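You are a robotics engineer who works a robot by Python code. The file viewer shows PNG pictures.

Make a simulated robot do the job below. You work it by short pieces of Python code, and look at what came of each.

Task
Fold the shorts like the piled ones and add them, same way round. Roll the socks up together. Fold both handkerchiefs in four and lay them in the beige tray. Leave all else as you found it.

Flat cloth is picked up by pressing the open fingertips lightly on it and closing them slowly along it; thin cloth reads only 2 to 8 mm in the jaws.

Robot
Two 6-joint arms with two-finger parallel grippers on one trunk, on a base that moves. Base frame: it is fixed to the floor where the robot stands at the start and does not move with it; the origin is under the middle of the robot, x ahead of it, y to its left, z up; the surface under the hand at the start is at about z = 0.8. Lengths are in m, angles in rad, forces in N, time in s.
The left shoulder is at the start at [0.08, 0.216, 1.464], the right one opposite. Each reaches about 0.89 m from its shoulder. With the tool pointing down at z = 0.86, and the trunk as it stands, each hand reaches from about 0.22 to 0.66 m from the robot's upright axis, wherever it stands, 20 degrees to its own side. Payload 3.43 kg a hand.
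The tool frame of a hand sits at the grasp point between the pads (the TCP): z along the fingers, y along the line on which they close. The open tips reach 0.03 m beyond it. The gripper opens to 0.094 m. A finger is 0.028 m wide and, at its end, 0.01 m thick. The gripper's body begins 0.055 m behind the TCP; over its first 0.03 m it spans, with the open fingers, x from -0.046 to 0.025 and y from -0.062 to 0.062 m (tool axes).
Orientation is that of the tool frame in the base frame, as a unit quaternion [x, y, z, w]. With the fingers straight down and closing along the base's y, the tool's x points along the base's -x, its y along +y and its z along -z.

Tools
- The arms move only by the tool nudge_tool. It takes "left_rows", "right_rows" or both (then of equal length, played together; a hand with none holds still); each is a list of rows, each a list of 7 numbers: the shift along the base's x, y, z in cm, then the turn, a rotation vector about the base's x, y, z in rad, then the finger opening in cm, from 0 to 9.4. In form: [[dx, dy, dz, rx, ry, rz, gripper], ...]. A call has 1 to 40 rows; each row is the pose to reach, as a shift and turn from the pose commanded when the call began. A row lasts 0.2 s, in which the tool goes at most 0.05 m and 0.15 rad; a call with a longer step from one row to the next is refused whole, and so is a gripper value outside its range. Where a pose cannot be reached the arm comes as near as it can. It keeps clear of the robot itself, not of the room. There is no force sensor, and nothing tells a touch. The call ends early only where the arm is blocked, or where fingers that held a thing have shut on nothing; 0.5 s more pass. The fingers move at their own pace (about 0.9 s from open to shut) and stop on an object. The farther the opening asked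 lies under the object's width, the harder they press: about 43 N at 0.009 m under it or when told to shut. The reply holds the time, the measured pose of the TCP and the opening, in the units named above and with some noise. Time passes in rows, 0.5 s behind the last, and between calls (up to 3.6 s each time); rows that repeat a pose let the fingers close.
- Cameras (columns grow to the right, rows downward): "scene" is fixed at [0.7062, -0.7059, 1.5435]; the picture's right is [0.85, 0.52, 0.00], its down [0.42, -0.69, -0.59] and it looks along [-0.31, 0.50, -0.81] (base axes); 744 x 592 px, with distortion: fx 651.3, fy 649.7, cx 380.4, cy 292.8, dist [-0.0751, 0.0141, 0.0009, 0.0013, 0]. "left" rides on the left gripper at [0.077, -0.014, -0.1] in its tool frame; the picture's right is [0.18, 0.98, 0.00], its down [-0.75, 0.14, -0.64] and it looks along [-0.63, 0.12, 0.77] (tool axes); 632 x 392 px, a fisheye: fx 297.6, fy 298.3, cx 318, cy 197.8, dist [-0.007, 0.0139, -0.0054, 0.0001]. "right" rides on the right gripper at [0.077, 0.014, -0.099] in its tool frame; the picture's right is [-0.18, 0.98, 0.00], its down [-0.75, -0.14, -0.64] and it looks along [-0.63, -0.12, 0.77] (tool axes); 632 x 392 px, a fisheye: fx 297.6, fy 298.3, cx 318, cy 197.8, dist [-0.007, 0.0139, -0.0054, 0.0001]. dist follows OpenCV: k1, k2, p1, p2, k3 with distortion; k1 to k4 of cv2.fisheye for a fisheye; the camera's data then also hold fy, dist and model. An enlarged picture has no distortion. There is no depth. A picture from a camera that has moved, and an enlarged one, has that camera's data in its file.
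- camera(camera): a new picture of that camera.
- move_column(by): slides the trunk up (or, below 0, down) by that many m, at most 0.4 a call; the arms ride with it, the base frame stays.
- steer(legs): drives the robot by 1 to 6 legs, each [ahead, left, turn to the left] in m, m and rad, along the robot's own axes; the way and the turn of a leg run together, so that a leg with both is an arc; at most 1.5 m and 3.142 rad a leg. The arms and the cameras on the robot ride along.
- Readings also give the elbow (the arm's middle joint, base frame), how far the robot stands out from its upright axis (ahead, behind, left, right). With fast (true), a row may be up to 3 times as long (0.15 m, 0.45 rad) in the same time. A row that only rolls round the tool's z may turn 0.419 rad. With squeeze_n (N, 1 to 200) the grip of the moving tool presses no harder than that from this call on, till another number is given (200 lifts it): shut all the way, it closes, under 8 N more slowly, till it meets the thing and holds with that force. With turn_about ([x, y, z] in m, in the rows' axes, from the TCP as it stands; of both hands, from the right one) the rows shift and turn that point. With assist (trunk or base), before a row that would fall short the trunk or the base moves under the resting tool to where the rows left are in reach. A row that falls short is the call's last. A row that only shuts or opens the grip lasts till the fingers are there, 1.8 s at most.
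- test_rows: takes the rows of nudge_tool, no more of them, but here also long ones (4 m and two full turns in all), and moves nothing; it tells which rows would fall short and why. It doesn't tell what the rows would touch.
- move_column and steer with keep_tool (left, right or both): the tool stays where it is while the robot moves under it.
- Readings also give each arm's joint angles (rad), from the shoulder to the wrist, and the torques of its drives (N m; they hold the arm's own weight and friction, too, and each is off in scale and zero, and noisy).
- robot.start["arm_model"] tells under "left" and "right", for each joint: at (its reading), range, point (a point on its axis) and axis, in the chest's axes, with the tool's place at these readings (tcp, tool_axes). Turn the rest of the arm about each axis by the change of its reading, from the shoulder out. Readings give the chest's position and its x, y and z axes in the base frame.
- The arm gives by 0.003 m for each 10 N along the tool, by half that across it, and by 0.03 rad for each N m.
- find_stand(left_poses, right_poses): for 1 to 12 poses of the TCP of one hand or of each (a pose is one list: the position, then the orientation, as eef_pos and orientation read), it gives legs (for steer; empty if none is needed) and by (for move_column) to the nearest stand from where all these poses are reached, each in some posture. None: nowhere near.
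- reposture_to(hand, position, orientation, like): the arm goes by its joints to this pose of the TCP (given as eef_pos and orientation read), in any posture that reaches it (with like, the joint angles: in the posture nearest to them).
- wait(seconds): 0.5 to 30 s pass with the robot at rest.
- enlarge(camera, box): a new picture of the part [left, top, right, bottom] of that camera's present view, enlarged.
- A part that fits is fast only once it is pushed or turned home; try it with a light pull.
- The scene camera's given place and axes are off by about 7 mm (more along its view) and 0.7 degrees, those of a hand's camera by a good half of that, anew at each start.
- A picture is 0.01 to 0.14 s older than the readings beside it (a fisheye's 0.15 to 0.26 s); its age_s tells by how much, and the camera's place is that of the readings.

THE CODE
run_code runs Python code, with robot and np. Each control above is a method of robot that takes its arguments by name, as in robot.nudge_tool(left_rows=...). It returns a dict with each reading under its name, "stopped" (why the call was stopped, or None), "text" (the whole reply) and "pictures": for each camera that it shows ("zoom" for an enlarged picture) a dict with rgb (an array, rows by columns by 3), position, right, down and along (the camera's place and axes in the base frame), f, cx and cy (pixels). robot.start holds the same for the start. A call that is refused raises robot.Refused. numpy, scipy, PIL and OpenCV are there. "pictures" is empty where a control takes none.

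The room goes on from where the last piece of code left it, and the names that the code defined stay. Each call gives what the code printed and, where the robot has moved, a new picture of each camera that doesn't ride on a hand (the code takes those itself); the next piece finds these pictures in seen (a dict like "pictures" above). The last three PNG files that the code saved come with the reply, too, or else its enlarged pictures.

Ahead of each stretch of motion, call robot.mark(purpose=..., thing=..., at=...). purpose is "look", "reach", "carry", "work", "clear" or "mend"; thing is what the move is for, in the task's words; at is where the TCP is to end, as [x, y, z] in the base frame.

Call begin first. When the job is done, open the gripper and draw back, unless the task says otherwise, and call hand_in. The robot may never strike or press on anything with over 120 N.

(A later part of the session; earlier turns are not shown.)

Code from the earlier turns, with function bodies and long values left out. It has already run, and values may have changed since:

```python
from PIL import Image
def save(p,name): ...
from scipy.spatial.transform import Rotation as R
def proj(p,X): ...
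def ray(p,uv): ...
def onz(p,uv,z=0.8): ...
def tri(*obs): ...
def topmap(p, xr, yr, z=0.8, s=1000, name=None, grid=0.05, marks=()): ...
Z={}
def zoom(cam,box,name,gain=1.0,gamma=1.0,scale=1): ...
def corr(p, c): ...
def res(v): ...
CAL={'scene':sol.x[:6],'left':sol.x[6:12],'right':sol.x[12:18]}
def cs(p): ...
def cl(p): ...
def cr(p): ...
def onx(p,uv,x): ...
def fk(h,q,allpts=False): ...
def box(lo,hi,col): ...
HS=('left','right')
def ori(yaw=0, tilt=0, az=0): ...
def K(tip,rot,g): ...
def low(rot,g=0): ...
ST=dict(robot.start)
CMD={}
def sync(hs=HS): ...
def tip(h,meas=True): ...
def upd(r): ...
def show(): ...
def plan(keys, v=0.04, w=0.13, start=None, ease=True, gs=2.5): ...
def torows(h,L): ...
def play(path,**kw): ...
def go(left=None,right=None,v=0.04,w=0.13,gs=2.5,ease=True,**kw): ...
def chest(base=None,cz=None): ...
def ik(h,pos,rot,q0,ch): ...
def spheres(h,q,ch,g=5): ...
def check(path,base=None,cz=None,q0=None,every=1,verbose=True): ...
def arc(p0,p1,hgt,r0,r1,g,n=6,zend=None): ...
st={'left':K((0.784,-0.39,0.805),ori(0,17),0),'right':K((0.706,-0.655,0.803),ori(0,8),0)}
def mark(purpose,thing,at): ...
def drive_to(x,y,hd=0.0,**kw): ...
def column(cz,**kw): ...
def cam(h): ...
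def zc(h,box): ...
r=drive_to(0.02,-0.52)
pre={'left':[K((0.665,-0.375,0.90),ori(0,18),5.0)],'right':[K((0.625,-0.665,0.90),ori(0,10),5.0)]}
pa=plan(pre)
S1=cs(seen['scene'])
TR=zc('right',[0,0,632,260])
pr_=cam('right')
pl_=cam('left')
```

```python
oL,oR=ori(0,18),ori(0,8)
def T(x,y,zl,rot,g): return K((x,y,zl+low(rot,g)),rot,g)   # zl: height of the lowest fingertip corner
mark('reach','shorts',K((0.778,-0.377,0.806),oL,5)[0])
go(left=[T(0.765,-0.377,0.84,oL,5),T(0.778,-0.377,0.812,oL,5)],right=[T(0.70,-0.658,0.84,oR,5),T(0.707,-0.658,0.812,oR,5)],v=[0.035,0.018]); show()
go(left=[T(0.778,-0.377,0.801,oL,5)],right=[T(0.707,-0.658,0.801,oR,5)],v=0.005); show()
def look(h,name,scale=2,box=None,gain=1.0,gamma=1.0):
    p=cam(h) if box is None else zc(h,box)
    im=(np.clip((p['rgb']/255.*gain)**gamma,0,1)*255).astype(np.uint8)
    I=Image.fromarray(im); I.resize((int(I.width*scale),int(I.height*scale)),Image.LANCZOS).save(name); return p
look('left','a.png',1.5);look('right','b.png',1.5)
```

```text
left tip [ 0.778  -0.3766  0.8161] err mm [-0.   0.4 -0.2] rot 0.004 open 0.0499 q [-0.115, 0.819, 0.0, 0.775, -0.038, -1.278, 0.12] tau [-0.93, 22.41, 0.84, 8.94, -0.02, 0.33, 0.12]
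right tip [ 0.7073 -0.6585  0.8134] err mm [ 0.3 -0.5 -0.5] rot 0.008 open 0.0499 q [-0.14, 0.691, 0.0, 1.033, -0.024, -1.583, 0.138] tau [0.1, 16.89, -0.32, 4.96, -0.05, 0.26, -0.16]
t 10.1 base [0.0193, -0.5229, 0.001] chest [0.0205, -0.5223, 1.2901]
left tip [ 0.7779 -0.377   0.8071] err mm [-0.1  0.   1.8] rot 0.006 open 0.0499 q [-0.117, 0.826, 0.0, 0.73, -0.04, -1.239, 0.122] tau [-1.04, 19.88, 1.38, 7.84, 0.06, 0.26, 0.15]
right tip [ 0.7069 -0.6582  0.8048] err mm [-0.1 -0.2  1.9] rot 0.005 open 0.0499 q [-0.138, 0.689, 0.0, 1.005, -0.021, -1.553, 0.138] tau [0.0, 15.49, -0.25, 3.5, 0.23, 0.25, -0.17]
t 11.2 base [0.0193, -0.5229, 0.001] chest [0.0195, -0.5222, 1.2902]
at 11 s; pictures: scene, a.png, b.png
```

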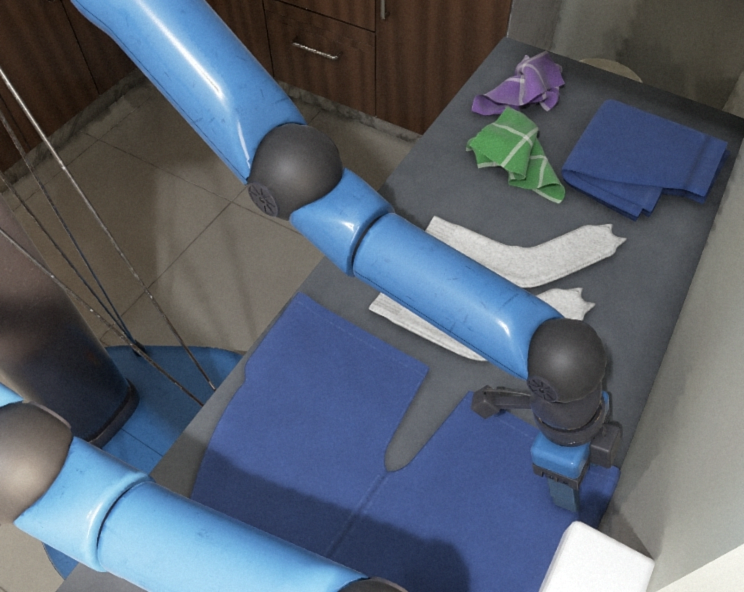

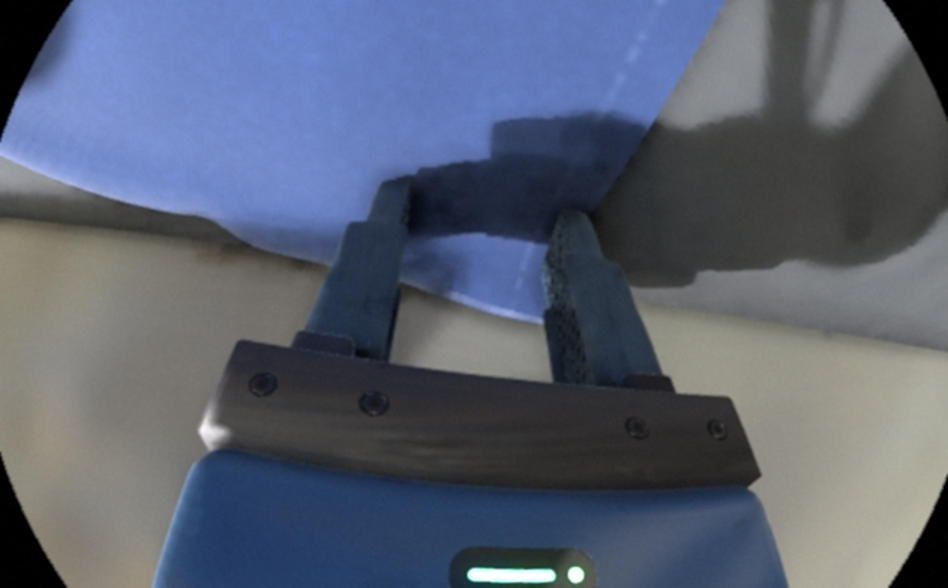

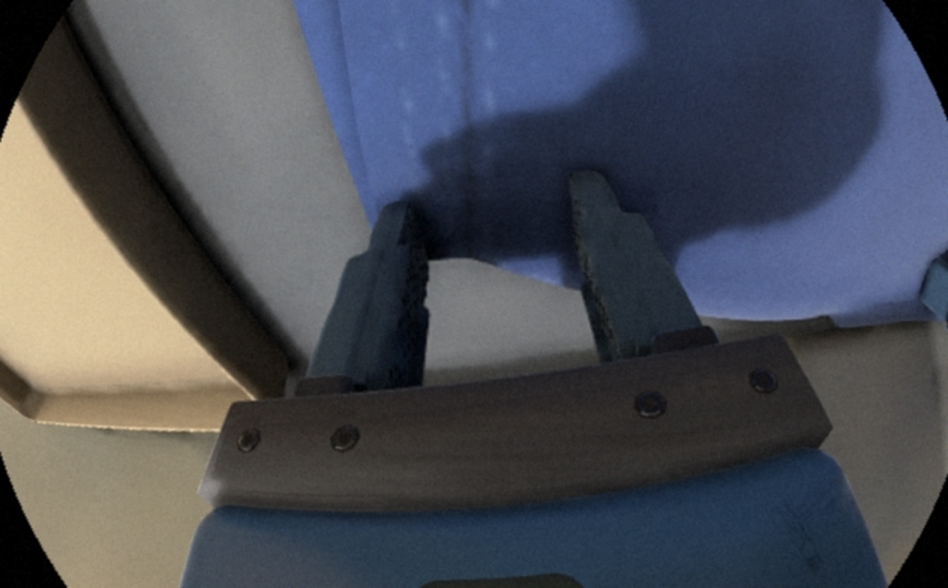

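```python
def pinch(spec,step=0.55,**kw):
    # spec: {hand:(shift vector of the hand over the whole closing)}
    n=int(np.ceil((max(CMD[h][2] for h in spec)-1.4)/step)); path={}
    for h,sh in spec.items():
        p,r,g=CMD[h]; sh=np.array(sh,float); L=[]
        for i in range(1,n+1):
            gi=g+(1.4-g)*i/n; L.append((p+sh*(g-gi)/g,r,gi))
        L+= [(p+sh*0.88,r,0.0)]*2
        path[h]=L
    return play(path,**kw)
mark('work','shorts',CMD['left'][0]+[0,-0.02,0])
pinch({'left':(0,-0.024,0),'right':(0,0.024,0)}); show()
look('left','a.png',1.5,[200,60,440,260],1.4,0.8);look('right','b.png',1.5,[200,60,440,260],1.4,0.8)
```

```text
left tip [ 0.7775 -0.398   0.8071] err mm [-0.5  0.2  1.8] rot 0.009 open 0.0025 q [-0.152, 0.845, 0.0, 0.691, -0.059, -1.225, 0.164] tau [-1.85, 20.53, 1.23, 7.57, 0.24, 0.31, 0.18]
right tip [ 0.7068 -0.6399  0.8058] err mm [-0.2 -3.   2.9] rot 0.011 open 0.0057 q [-0.173, 0.702, 0.0, 0.986, -0.031, -1.546, 0.176] tau [-2.23, 14.72, -0.06, 3.18, 0.98, 0.62, -0.11]
t 13.1 base [0.0193, -0.523, 0.001] chest [0.019, -0.5228, 1.2902]
at 13 s; pictures: scene, a.png, b.png
```

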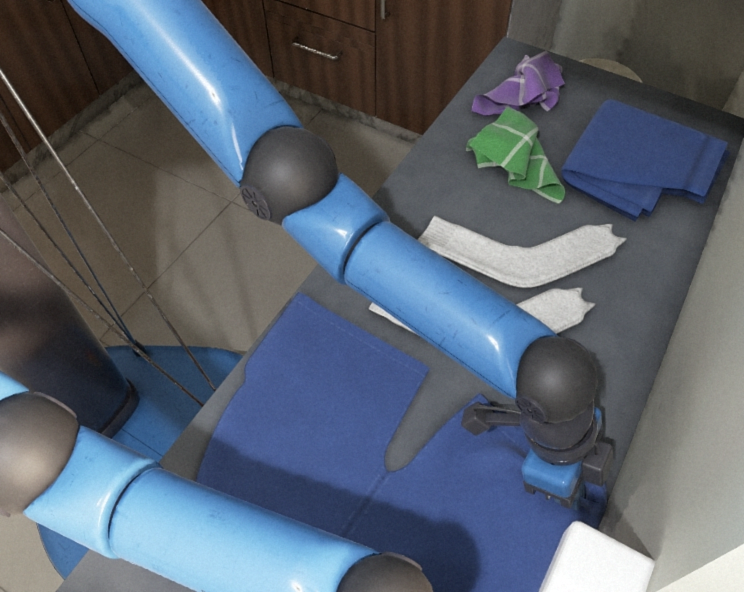

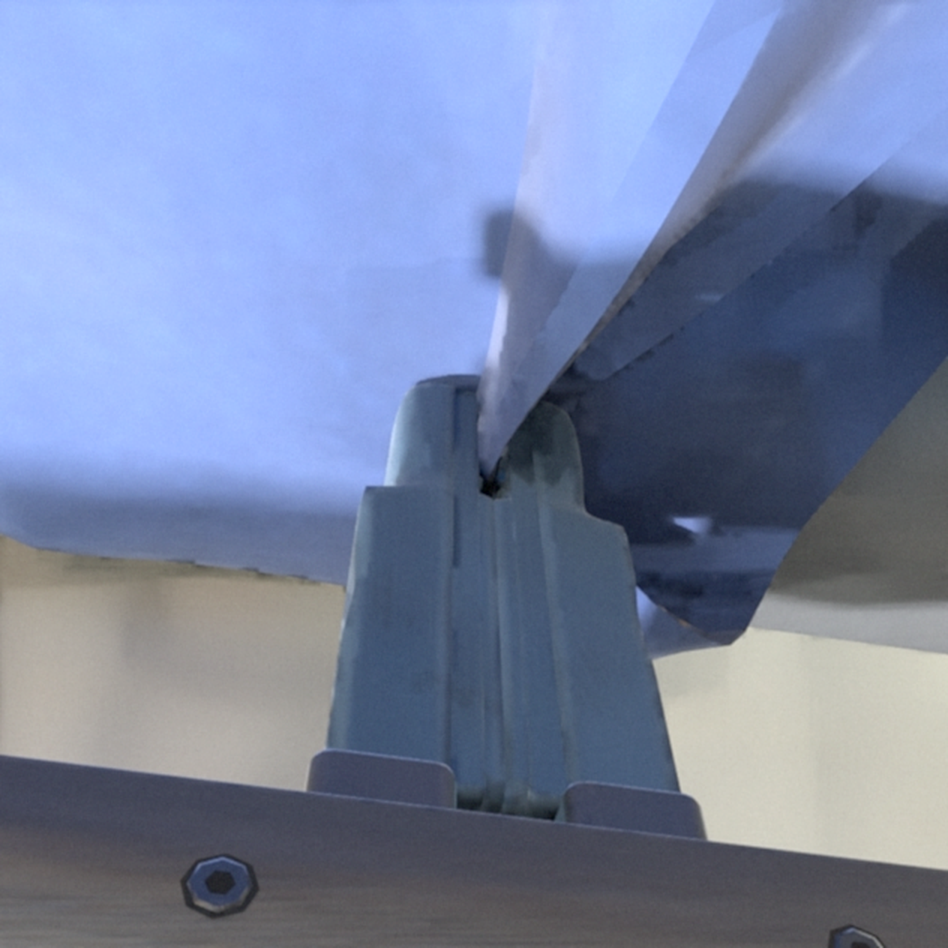

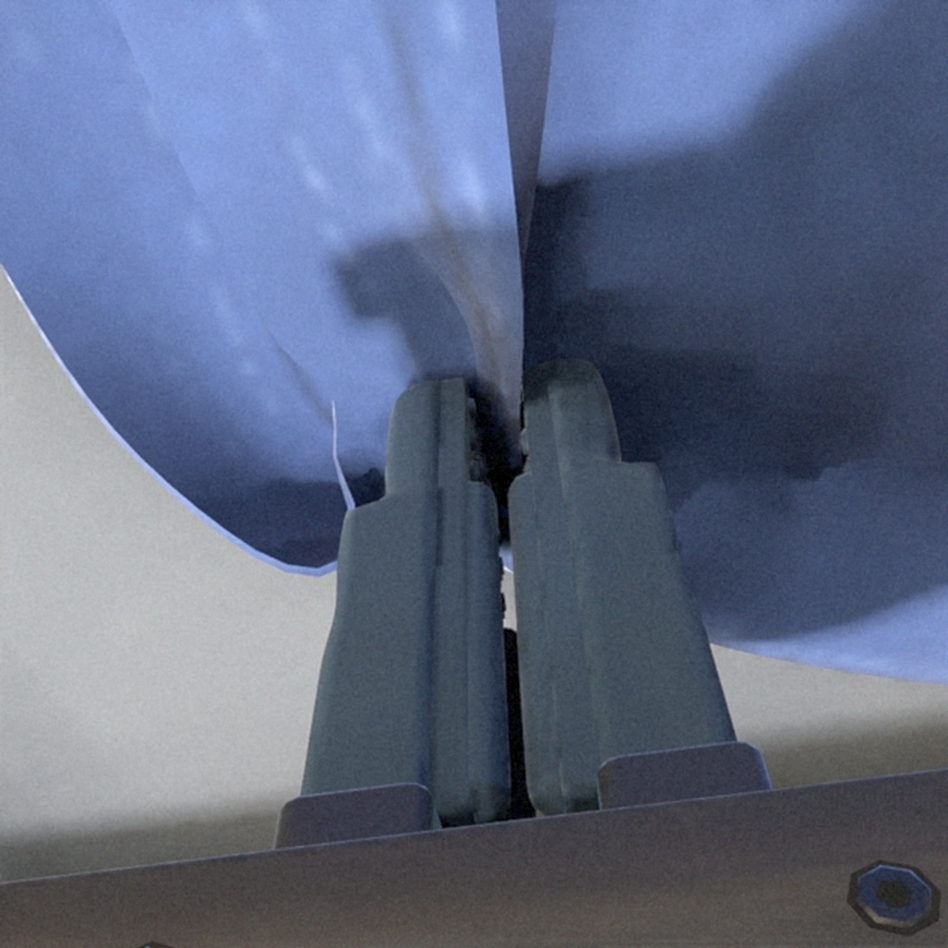

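```python
aL=arc(tip('left',False),(0.375,-0.378,0.83),0.165,oL,ori(0,50),0,n=8)
aR=arc(tip('right',False),(0.43,-0.622,0.825),0.115,oR,ori(0,50),0,n=8)
pa=plan({'left':aL[:4],'right':aR[:4]},v=0.03); check(pa,every=3)
mark('work','shorts',aL[-1][0])
play(pa); show()
look('left','a.png',1.5);look('right','b.png',1.5)
```

```text
0 | l [-0.15  0.81  0.80 -0.05 -1.28  0.16] e0.000 wall0.026 sill0.10 tab0.092 | r [-0.18  0.69  1.04 -0.03 -1.57  0.17] e0.000 wall0.076 sill0.05 tab0.089 | gap 0.113
 3 | l [-0.16  0.65  1.33 -0.07 -1.56  0.15] e0.000 wall0.065 sill0.09 tab0.164 | r [-0.20  0.56  1.43 -0.05 -1.71  0.18] e0.000 wall0.113 sill0.07 tab0.142 | gap 0.113
 6 | l [-0.18  0.49  1.78 -0.09 -1.77  0.14] e0.000 wall0.133 sill0.14 tab0.128 | r [-0.23  0.41  1.77 -0.09 -1.81  0.19] e0.000 wall0.171 sill0.12 tab0.132 | gap 0.113
 9 | l [-0.22  0.30  2.15 -0.13 -1.88  0.15] e0.000 wall0.216 sill0.21 tab0.148 | r [-0.28  0.25  2.06 -0.14 -1.84  0.22] e0.000 wall0.228 sill0.18 tab0.156 | gap 0.114
10 | l [-0.23  0.26  2.21 -0.13 -1.89  0.15] e0.000 wall0.232 sill0.22 tab0.171 | r [-0.30  0.22  2.10 -0.15 -1.83  0.22] e0.000 wall0.239 sill0.20 tab0.153 | gap 0.114
left tip [ 0.5763 -0.3879  0.9822] err mm [-0.2  0.2 -0.5] rot 0.009 open 0.0025 q [-0.236, 0.257, 0.0, 2.22, -0.143, -1.887, 0.152] tau [-0.49, 12.74, 1.18, 7.07, -0.05, 0.76, 0.15]
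right tip [ 0.568  -0.6301  0.9292] err mm [-0.5 -0.7  0.2] rot 0.001 open 0.0022 q [-0.297, 0.213, 0.0, 2.114, -0.147, -1.834, 0.222] tau [0.68, 9.78, -0.25, 4.5, -0.09, 0.98, -0.19]
t 15.8 base [0.0193, -0.5229, 0.001] chest [0.0205, -0.5222, 1.2901]
at 16 s; pictures: scene, a.png, b.png
```

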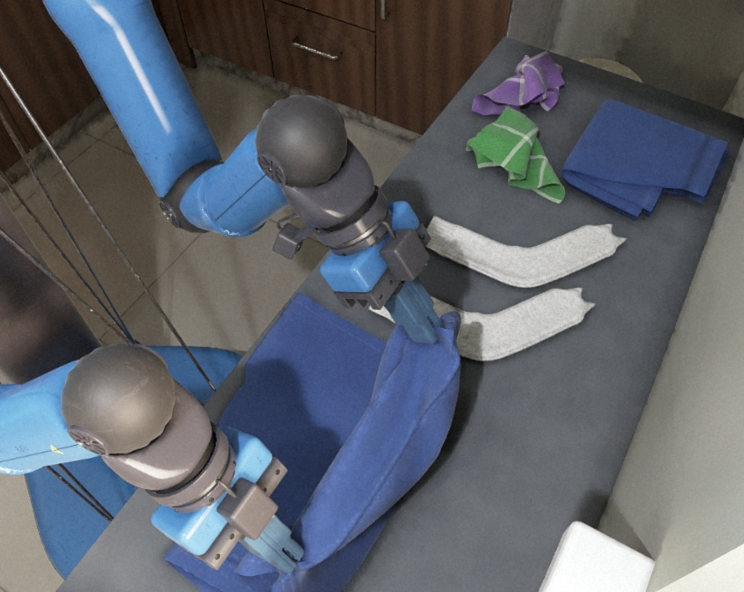

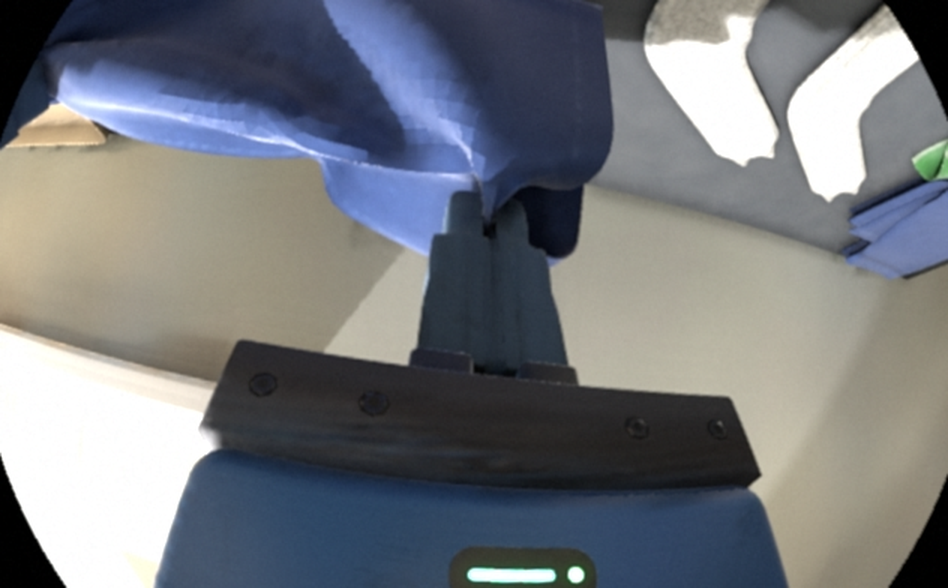

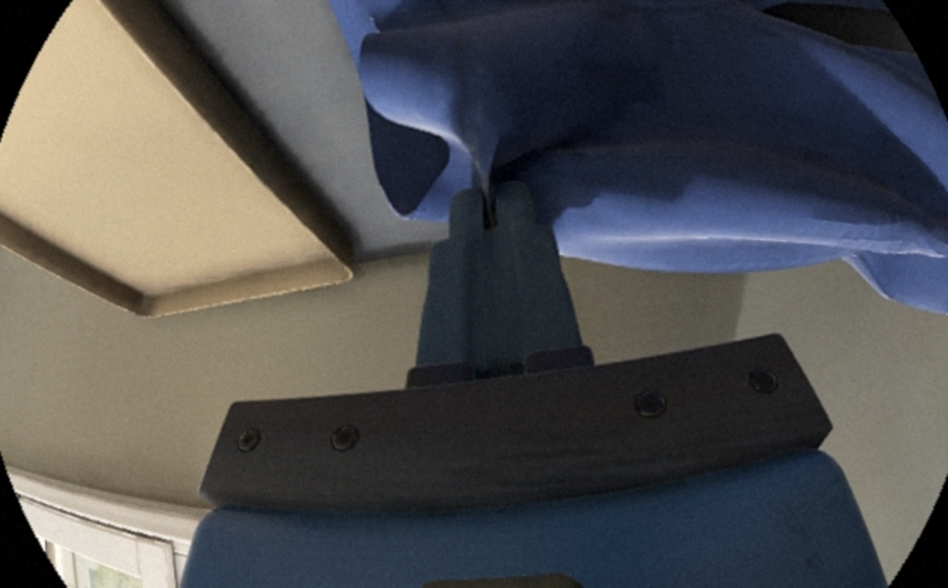

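```python
p=look('scene','a.png',1.5,[220,270,500,592],1.5,0.85)
aL2=arc((0.778,-0.398,0.805),(0.375,-0.378,0.832),0.165,oL,ori(0,62),0,n=8)
aR2=arc((0.707,-0.637,0.803),(0.425,-0.622,0.828),0.115,oR,ori(0,58),0,n=8)
pa=plan({'left':aL2[4:],'right':aR2[4:]},v=0.025); check(pa,every=2)
```

```text
0 | l [-0.24  0.21  2.27 -0.15 -1.87  0.15] e0.000 wall0.245 sill0.24 tab0.192 | r [-0.31  0.18  2.15 -0.16 -1.81  0.23] e0.000 wall0.249 sill0.21 tab0.172 | gap 0.114
 2 | l [-0.29  0.01  2.44 -0.20 -1.73  0.18] e0.000 wall0.292 sill0.28 tab0.198 | r [-0.37  0.03  2.28 -0.22 -1.70  0.27] e0.000 wall0.284 sill0.25 tab0.163 | gap 0.114
 4 | l [-0.36 -0.20  2.56 -0.26 -1.56  0.25] e0.000 wall0.337 sill0.32 tab0.208 | r [-0.44 -0.12  2.37 -0.29 -1.58  0.34] e0.000 wall0.316 sill0.28 tab0.144 | gap 0.115
 6 | l [-0.47 -0.42  2.57 -0.38 -1.32  0.40] e0.007 wall0.374 sill0.36 tab0.174 | r [-0.52 -0.27  2.40 -0.37 -1.42  0.44] e0.000 wall0.345 sill0.31 tab0.148 | gap 0.112
 8 | l [-0.59 -0.63  2.53 -0.53 -1.10  0.63] e0.000 wall0.412 sill0.40 tab0.139 | r [-0.62 -0.40  2.38 -0.49 -1.24  0.60] e0.000 wall0.369 sill0.34 tab0.119 | gap 0.118
10 | l [-0.72 -0.72  2.40 -0.77 -0.94  0.94] e0.000 wall0.430 sill0.43 tab9.000 | r [-0.70 -0.49  2.29 -0.63 -1.08  0.79] e0.000 wall0.382 sill0.37 tab0.084 | gap 0.118
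12 | l [-0.80 -0.74  2.25 -0.97 -0.88  1.20] e0.000 wall0.437 sill0.45 tab9.000 | r [-0.74 -0.52  2.19 -0.77 -0.97  0.96] e0.000 wall0.386 sill0.39 tab0.052 | gap 0.118
at 18 s; pictures: a.png
```

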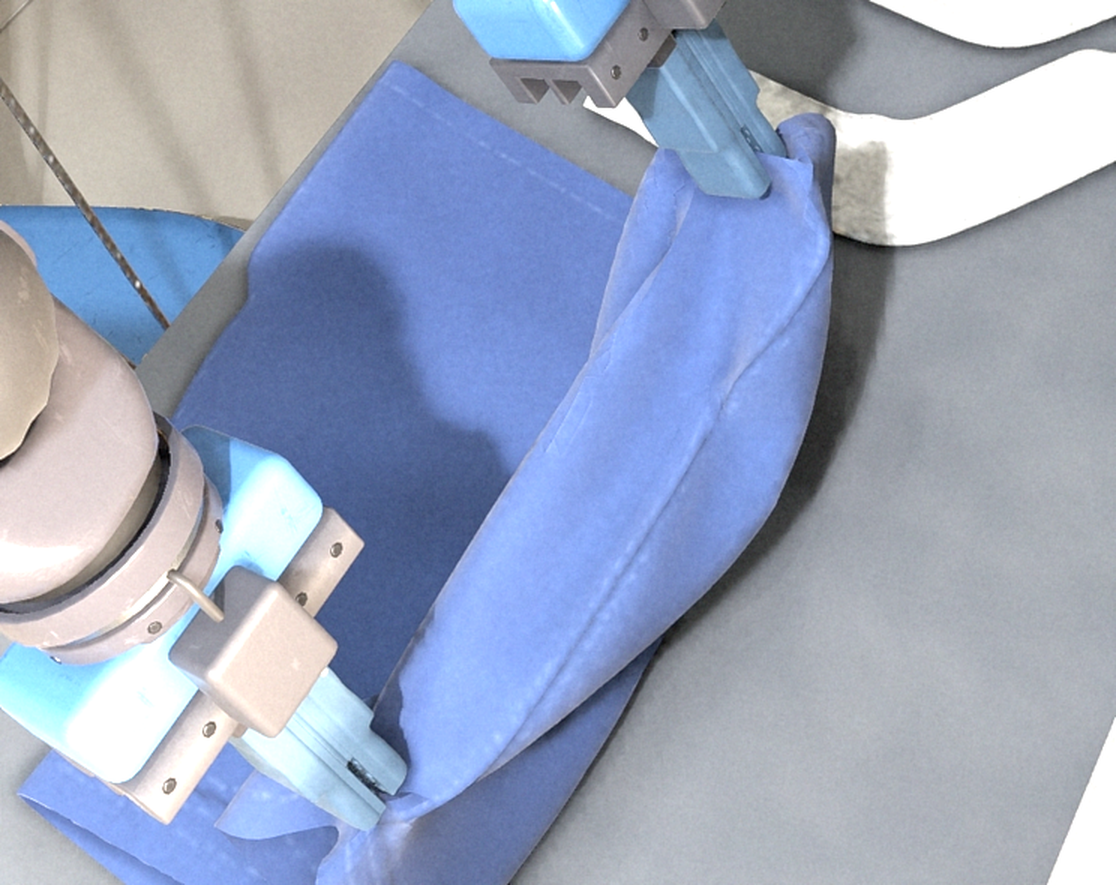

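```python
kl=[K((0.50,-0.385,0.955),ori(0,41),0),K((0.435,-0.381,0.905),ori(0,49),0),K((0.398,-0.379,0.86),ori(0,60),0),K((0.388,-0.378,0.835),ori(0,70),0)]
kr=[K((0.515,-0.627,0.915),ori(0,38),0),K((0.467,-0.624,0.885),ori(0,47),0),K((0.44,-0.622,0.853),ori(0,56),0),K((0.431,-0.621,0.833),ori(0,62),0)]
pa=plan({'left':kl,'right':kr},v=0.025); q=check(pa,every=2)
print(robot.test_rows(left_rows=torows('left',pa['left']),right_rows=torows('right',pa['right']))['text'])
```

```text
0 | l [-0.24  0.22  2.26 -0.14 -1.88  0.15] e0.000 wall0.245 sill0.24 tab0.192 | r [-0.31  0.18  2.14 -0.16 -1.81  0.23] e0.000 wall0.248 sill0.21 tab0.172 | gap 0.114
 2 | l [-0.28  0.03  2.40 -0.18 -1.77  0.18] e0.000 wall0.290 sill0.28 tab0.193 | r [-0.36  0.04  2.25 -0.21 -1.70  0.27] e0.000 wall0.280 sill0.25 tab0.158 | gap 0.113
 4 | l [-0.34 -0.18  2.49 -0.23 -1.58  0.25] e0.000 wall0.330 sill0.32 tab0.160 | r [-0.42 -0.11  2.33 -0.27 -1.55  0.34] e0.000 wall0.309 sill0.28 tab0.133 | gap 0.113
 6 | l [-0.41 -0.40  2.50 -0.31 -1.32  0.36] e0.000 wall0.367 sill0.36 tab0.153 | r [-0.51 -0.27  2.35 -0.36 -1.37  0.45] e0.000 wall0.337 sill0.31 tab0.101 | gap 0.113
 8 | l [-0.54 -0.61  2.43 -0.53 -1.00  0.64] e0.000 wall0.399 sill0.40 tab0.109 | r [-0.61 -0.41  2.31 -0.52 -1.15  0.63] e0.000 wall0.360 sill0.34 tab0.102 | gap 0.114
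10 | l [-0.74 -0.72  2.24 -1.03 -0.81  1.21] e0.000 wall0.421 sill0.43 tab9.000 | r [-0.72 -0.51  2.21 -0.77 -0.96  0.93] e0.000 wall0.377 sill0.37 tab0.063 | gap 0.116
11 | l [-0.80 -0.72  2.16 -1.21 -0.81  1.41] e0.000 wall0.424 sill0.44 tab9.000 | r [-0.76 -0.52  2.16 -0.87 -0.92  1.04] e0.000 wall0.381 sill0.38 tab0.051 | gap 0.116
every row is in reach
at 18 s; pictures: scene
```

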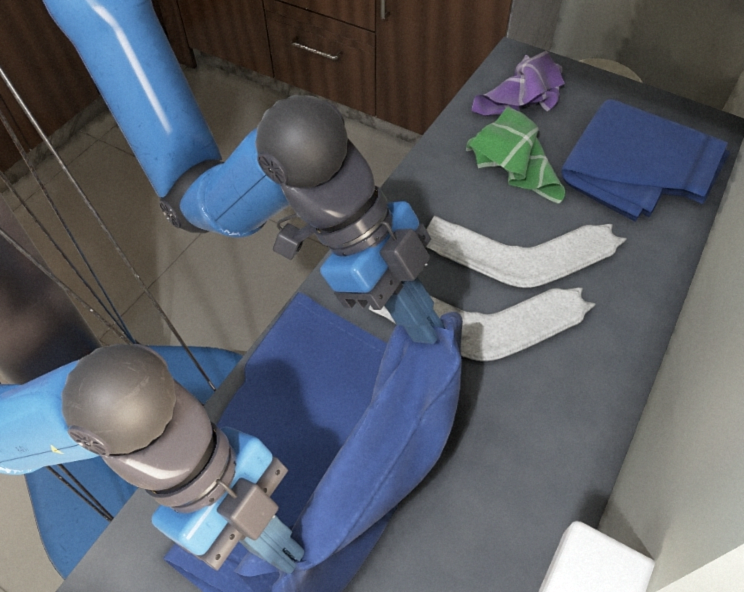

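```python
mark('work','shorts',kl[-1][0])
play(pa); show()
p=look('scene','a.png',1.5,[130,270,480,592],1.5,0.85)
look('left','b.png',1.5);look('right','c.png',1.5)
```

```text
left tip [ 0.387  -0.3781  0.8344] err mm [-1.  -0.1 -0.6] rot 0.005 open 0.0025 q [-0.831, -0.723, 0.0, 2.157, -1.225, -0.833, 1.433] tau [-0.23, -4.11, 1.33, 9.08, -0.81, -0.04, 0.06]
right tip [ 0.431  -0.6209  0.8327] err mm [-0.   0.1 -0.3] rot 0.005 open 0.0022 q [-0.763, -0.525, 0.0, 2.162, -0.88, -0.916, 1.052] tau [0.63, -0.43, -0.24, 5.59, -0.84, 0.59, -0.18]
t 20.6 base [0.0194, -0.5229, 0.001] chest [0.0203, -0.5223, 1.2901]
at 21 s; pictures: scene, a.png, b.png, c.png
```

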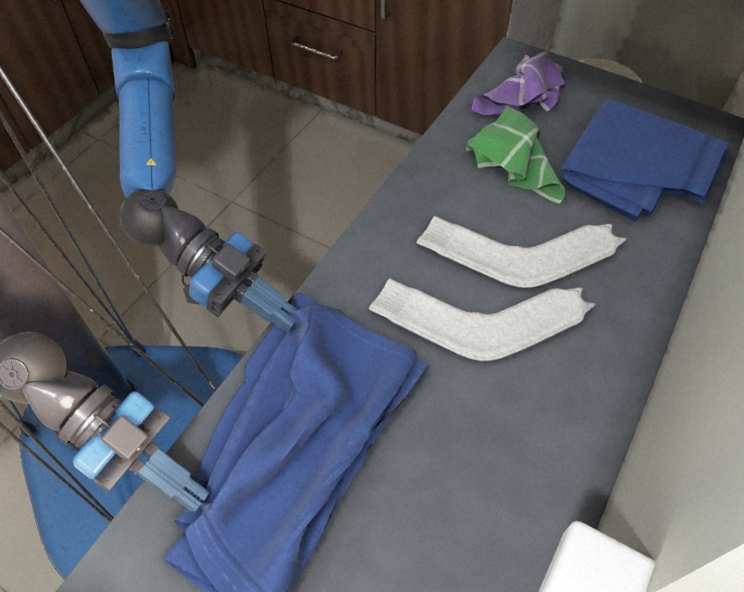

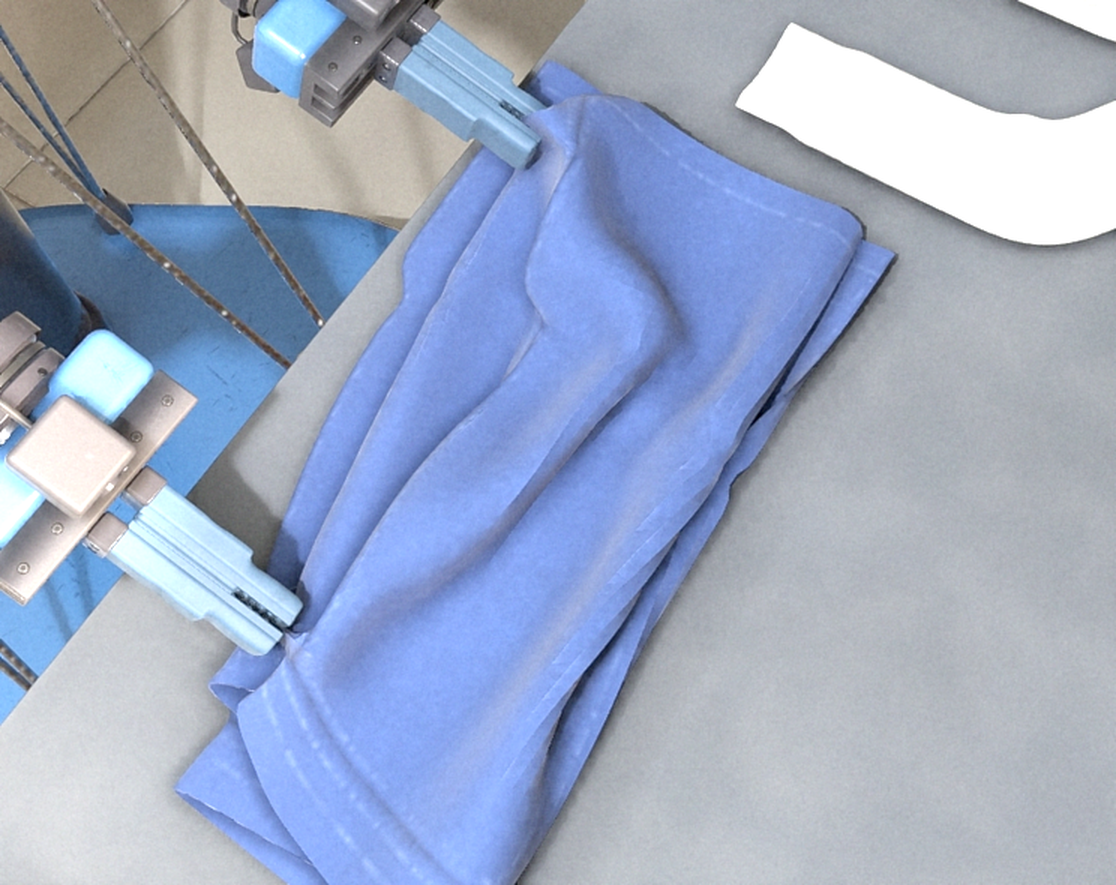

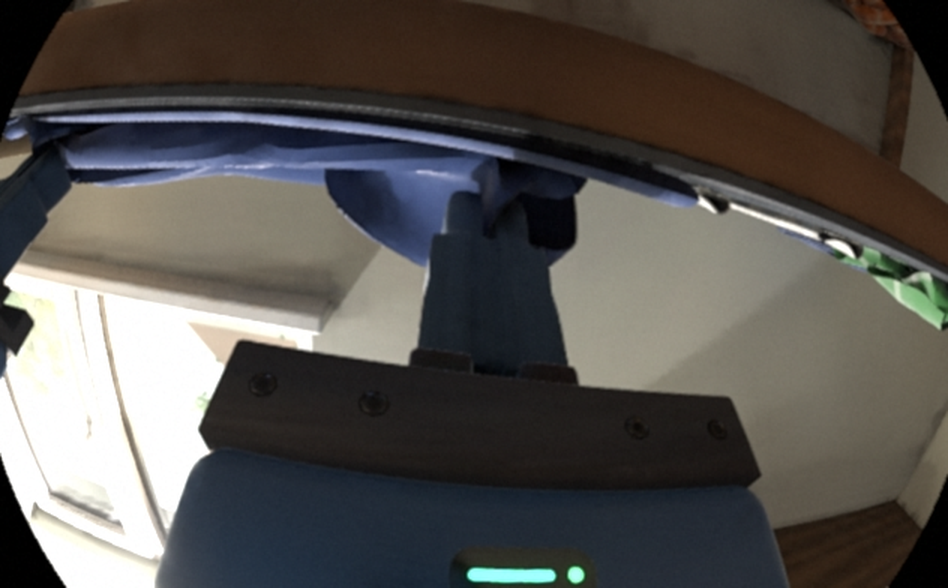

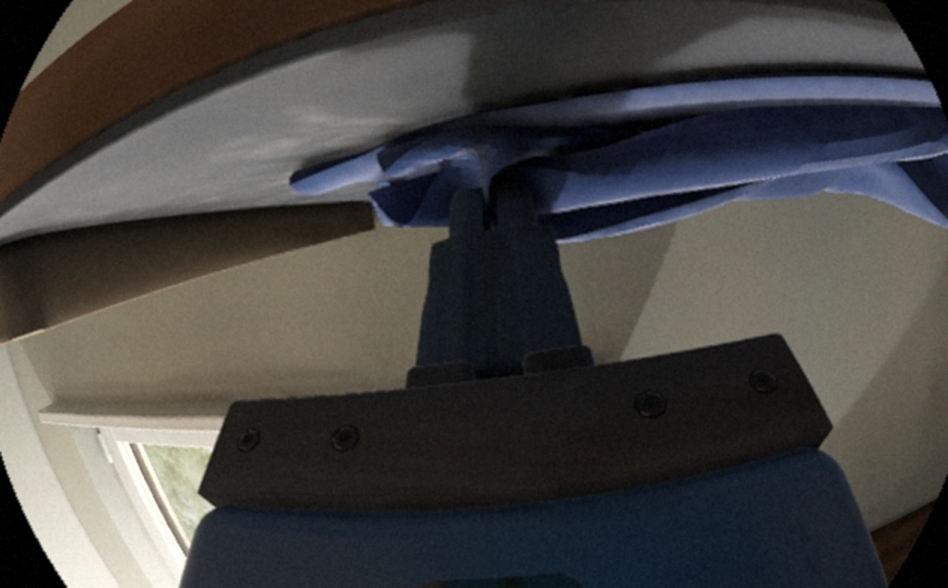

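```python
p=zc('scene',[130,270,480,592])
topmap(p,(0.3,0.66),(-0.75,-0.27),z=0.815,s=2400,name='a.png',grid=0.025)
```

```text
at 21 s; pictures: a.png
```

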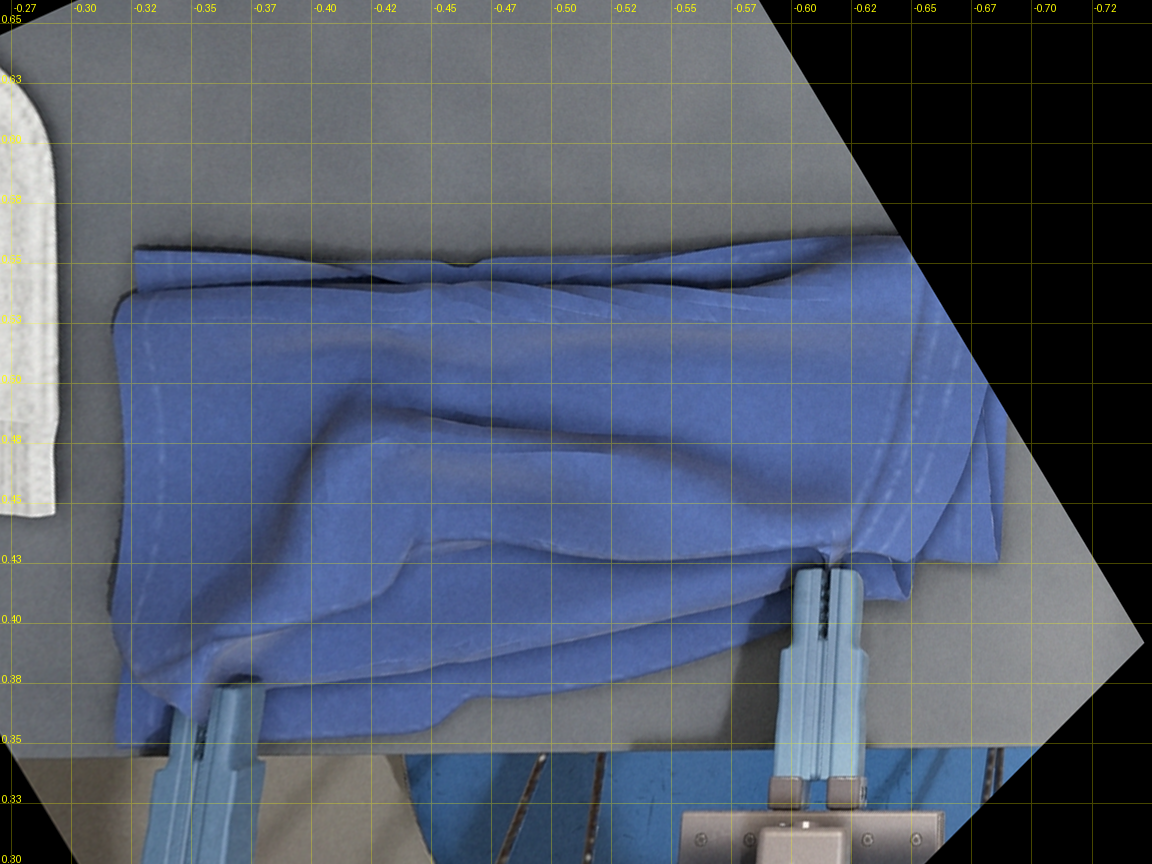

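```python
kl=[K((0.387,-0.374,0.833),ori(0,70),4.0),K((0.358,-0.376,0.848),ori(0,66),4.5),K((0.375,-0.41,0.915),ori(0,38),5.5)]
kr=[K((0.431,-0.628,0.832),ori(0,62),4.0),K((0.402,-0.632,0.85),ori(0,58),4.5),K((0.405,-0.675,0.90),ori(0,34),6.0)]
pa=plan({'left':kl,'right':kr},v=0.03,gs=1.3); check(pa,every=2)
mark('clear','shorts',kl[-1][0])
play(pa); show()
p=zc('scene',[130,270,480,592]); Image.fromarray(p['rgb']).save('b.png')
topmap(p,(0.3,0.66),(-0.75,-0.27),z=0.812,s=2400,name='a.png',grid=0.025)
look('right','c.png',1.5)
```

```text
0 | l [-0.79 -0.72  2.16 -1.21 -0.80  1.42] e0.000 wall0.424 sill0.44 tab9.000 | r [-0.75 -0.52  2.16 -0.87 -0.92  1.04] e0.000 wall0.381 sill0.38 tab0.050 | gap 0.119
 2 | l [-0.78 -0.73  2.16 -1.22 -0.78  1.42] e0.000 wall0.425 sill0.44 tab9.000 | r [-0.73 -0.53  2.17 -0.86 -0.90  1.03] e0.000 wall0.381 sill0.38 tab0.050 | gap 0.126
 4 | l [-0.97 -0.79  2.31 -1.07 -1.01  1.33] e0.000 wall0.454 sill0.45 tab9.000 | r [-0.78 -0.59  2.32 -0.73 -1.05  0.92] e0.000 wall0.409 sill0.39 tab0.081 | gap 0.130
 6 | l [-0.78 -0.67  2.53 -0.60 -1.23  0.80] e0.000 wall0.449 sill0.43 tab9.000 | r [-0.55 -0.49  2.49 -0.38 -1.33  0.51] e0.000 wall0.407 sill0.38 tab0.127 | gap 0.133
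 8 | l [-0.69 -0.39  2.57 -0.43 -1.64  0.55] e0.013 wall0.427 sill0.40 tab0.158 | r [-0.35 -0.36  2.56 -0.19 -1.63  0.28] e0.000 wall0.404 sill0.37 tab0.157 | gap 0.126
left tip [ 0.3652 -0.3968  0.8922] err mm [ -9.8  13.2 -22.8] rot 0.138 open 0.0534 q [-0.761, -0.602, 0.0, 2.559, -0.536, -1.354, 0.717] tau [-1.06, -2.51, 1.01, 8.63, -0.72, 0.83, 0.15]
right tip [ 0.403  -0.666   0.8938] err mm [-2.   9.  -6.2] rot 0.060 open 0.0578 q [-0.421, -0.421, 0.0, 2.546, -0.253, -1.517, 0.353] tau [0.16, 0.39, -0.15, 4.81, -0.37, 0.94, -0.18]
t 22.7 base [0.0194, -0.5229, 0.001] chest [0.0199, -0.5219, 1.2901]
at 23 s; pictures: scene, b.png, a.png, c.png
```

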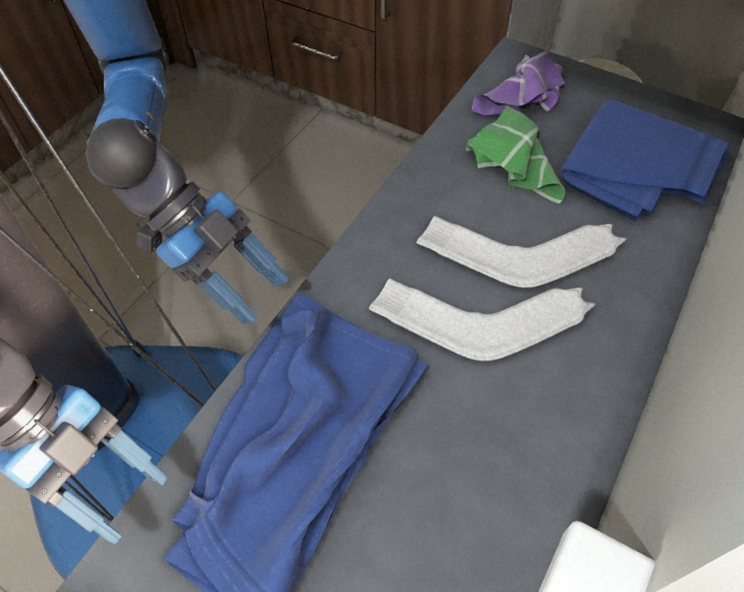

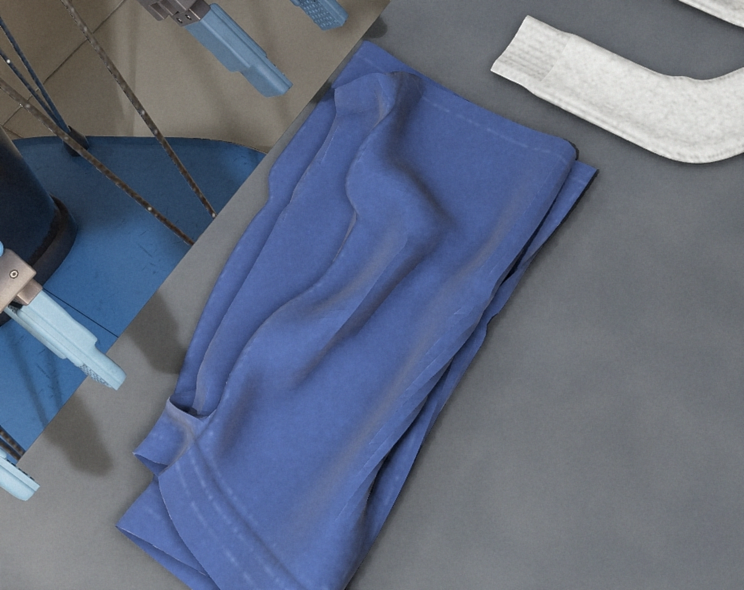

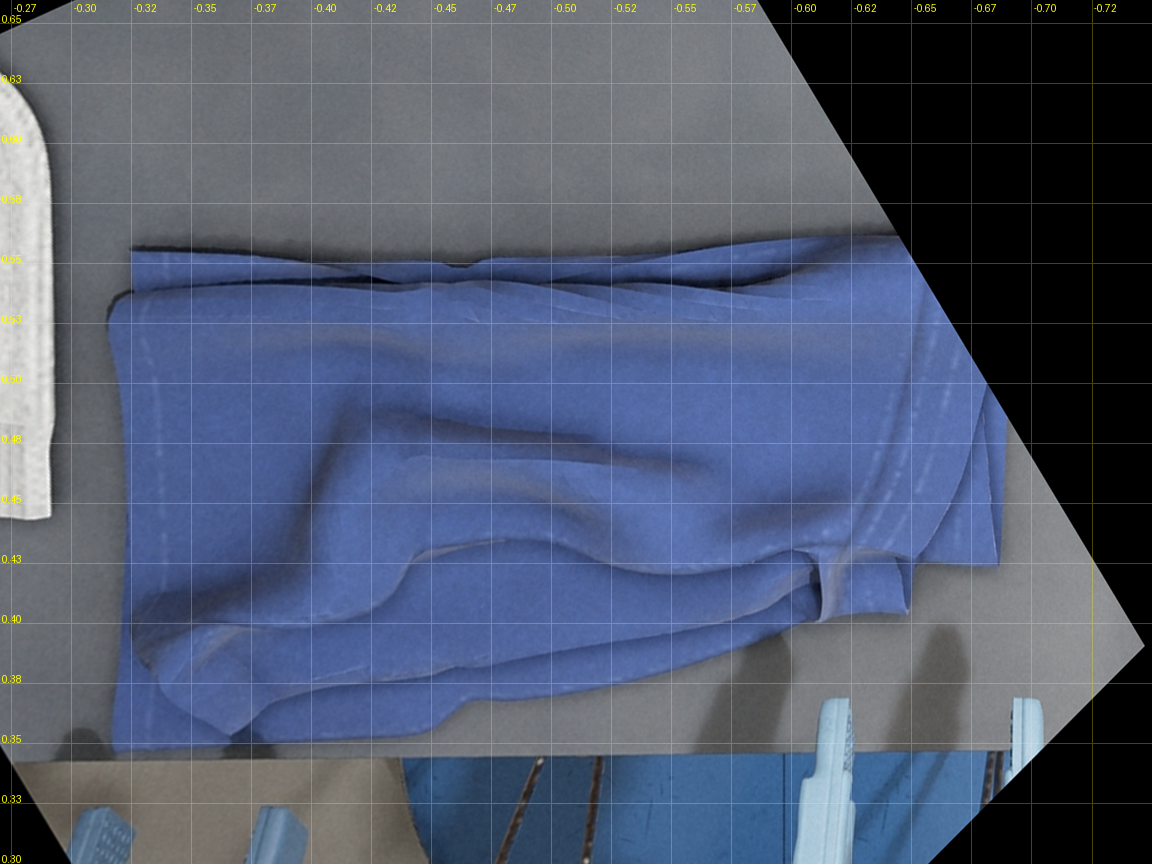

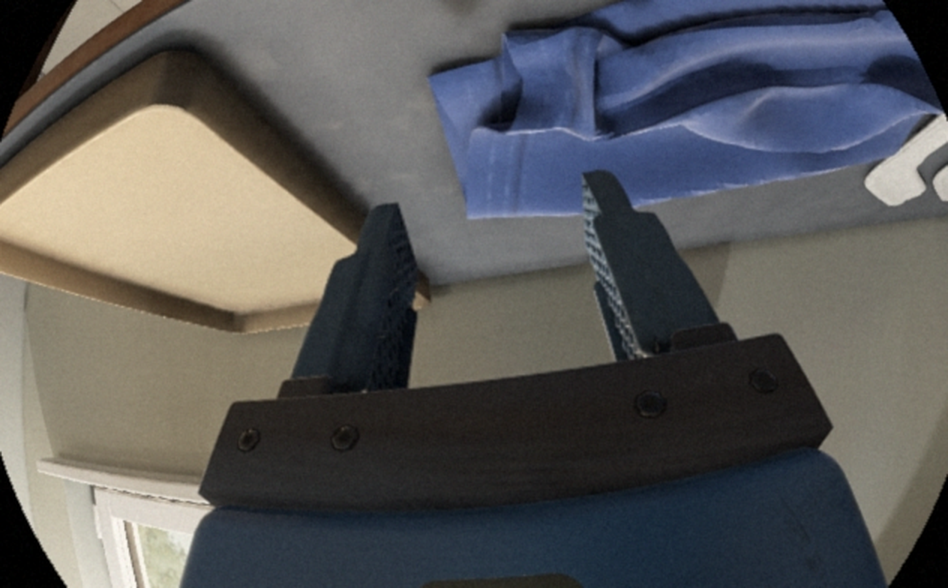

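```python
sync(); CMD['left']=CMD['left'][:2]+(5.4,); CMD['right']=CMD['right'][:2]+(5.8,)
def play(path,**kw):
    hs=list(path); N=len(path[hs[0]]); i=0
    while i<N:
        j=min(N,i+40)
        for h in hs:
            for k in range(i,j):
                if (path[h][k][1]*CMD[h][1].inv()).magnitude()>3.0: j=min(j,k);break
        rows={h+'_rows':torows(h,path[h][i:j]) for h in hs}
        if not kw.get('assist') and not kw.get('fast'):
            t=robot.test_rows(**rows)['text']
            if 'every row is in reach' not in t: print('NOT RUN:',t); return False
        r=upd(robot.nudge_tool(**rows,**kw))
        for h in hs: CMD[h]=path[h][j-1]
        extra=[l for l in r['text'].split('\n') if l.split(':')[0] not in r]
        if extra: print('NOTE',extra)
        far=[h for h in hs if np.linalg.norm(tip(h)-tip(h,False))>0.012]
        if r.get('stopped') or far:
            print('off target',far); return False
        i=j
    return True
pa_=look('right','a.png',1.6,[260,0,460,160],1.4,0.85)
pb_=look('scene','b.png',1.5,[150,460,310,592],1.5,0.85)
pc_=look('left','c.png',1.6,[0,0,420,200],1.3,0.85)
```

```text
at 23 s; pictures: a.png, b.png, c.png
```

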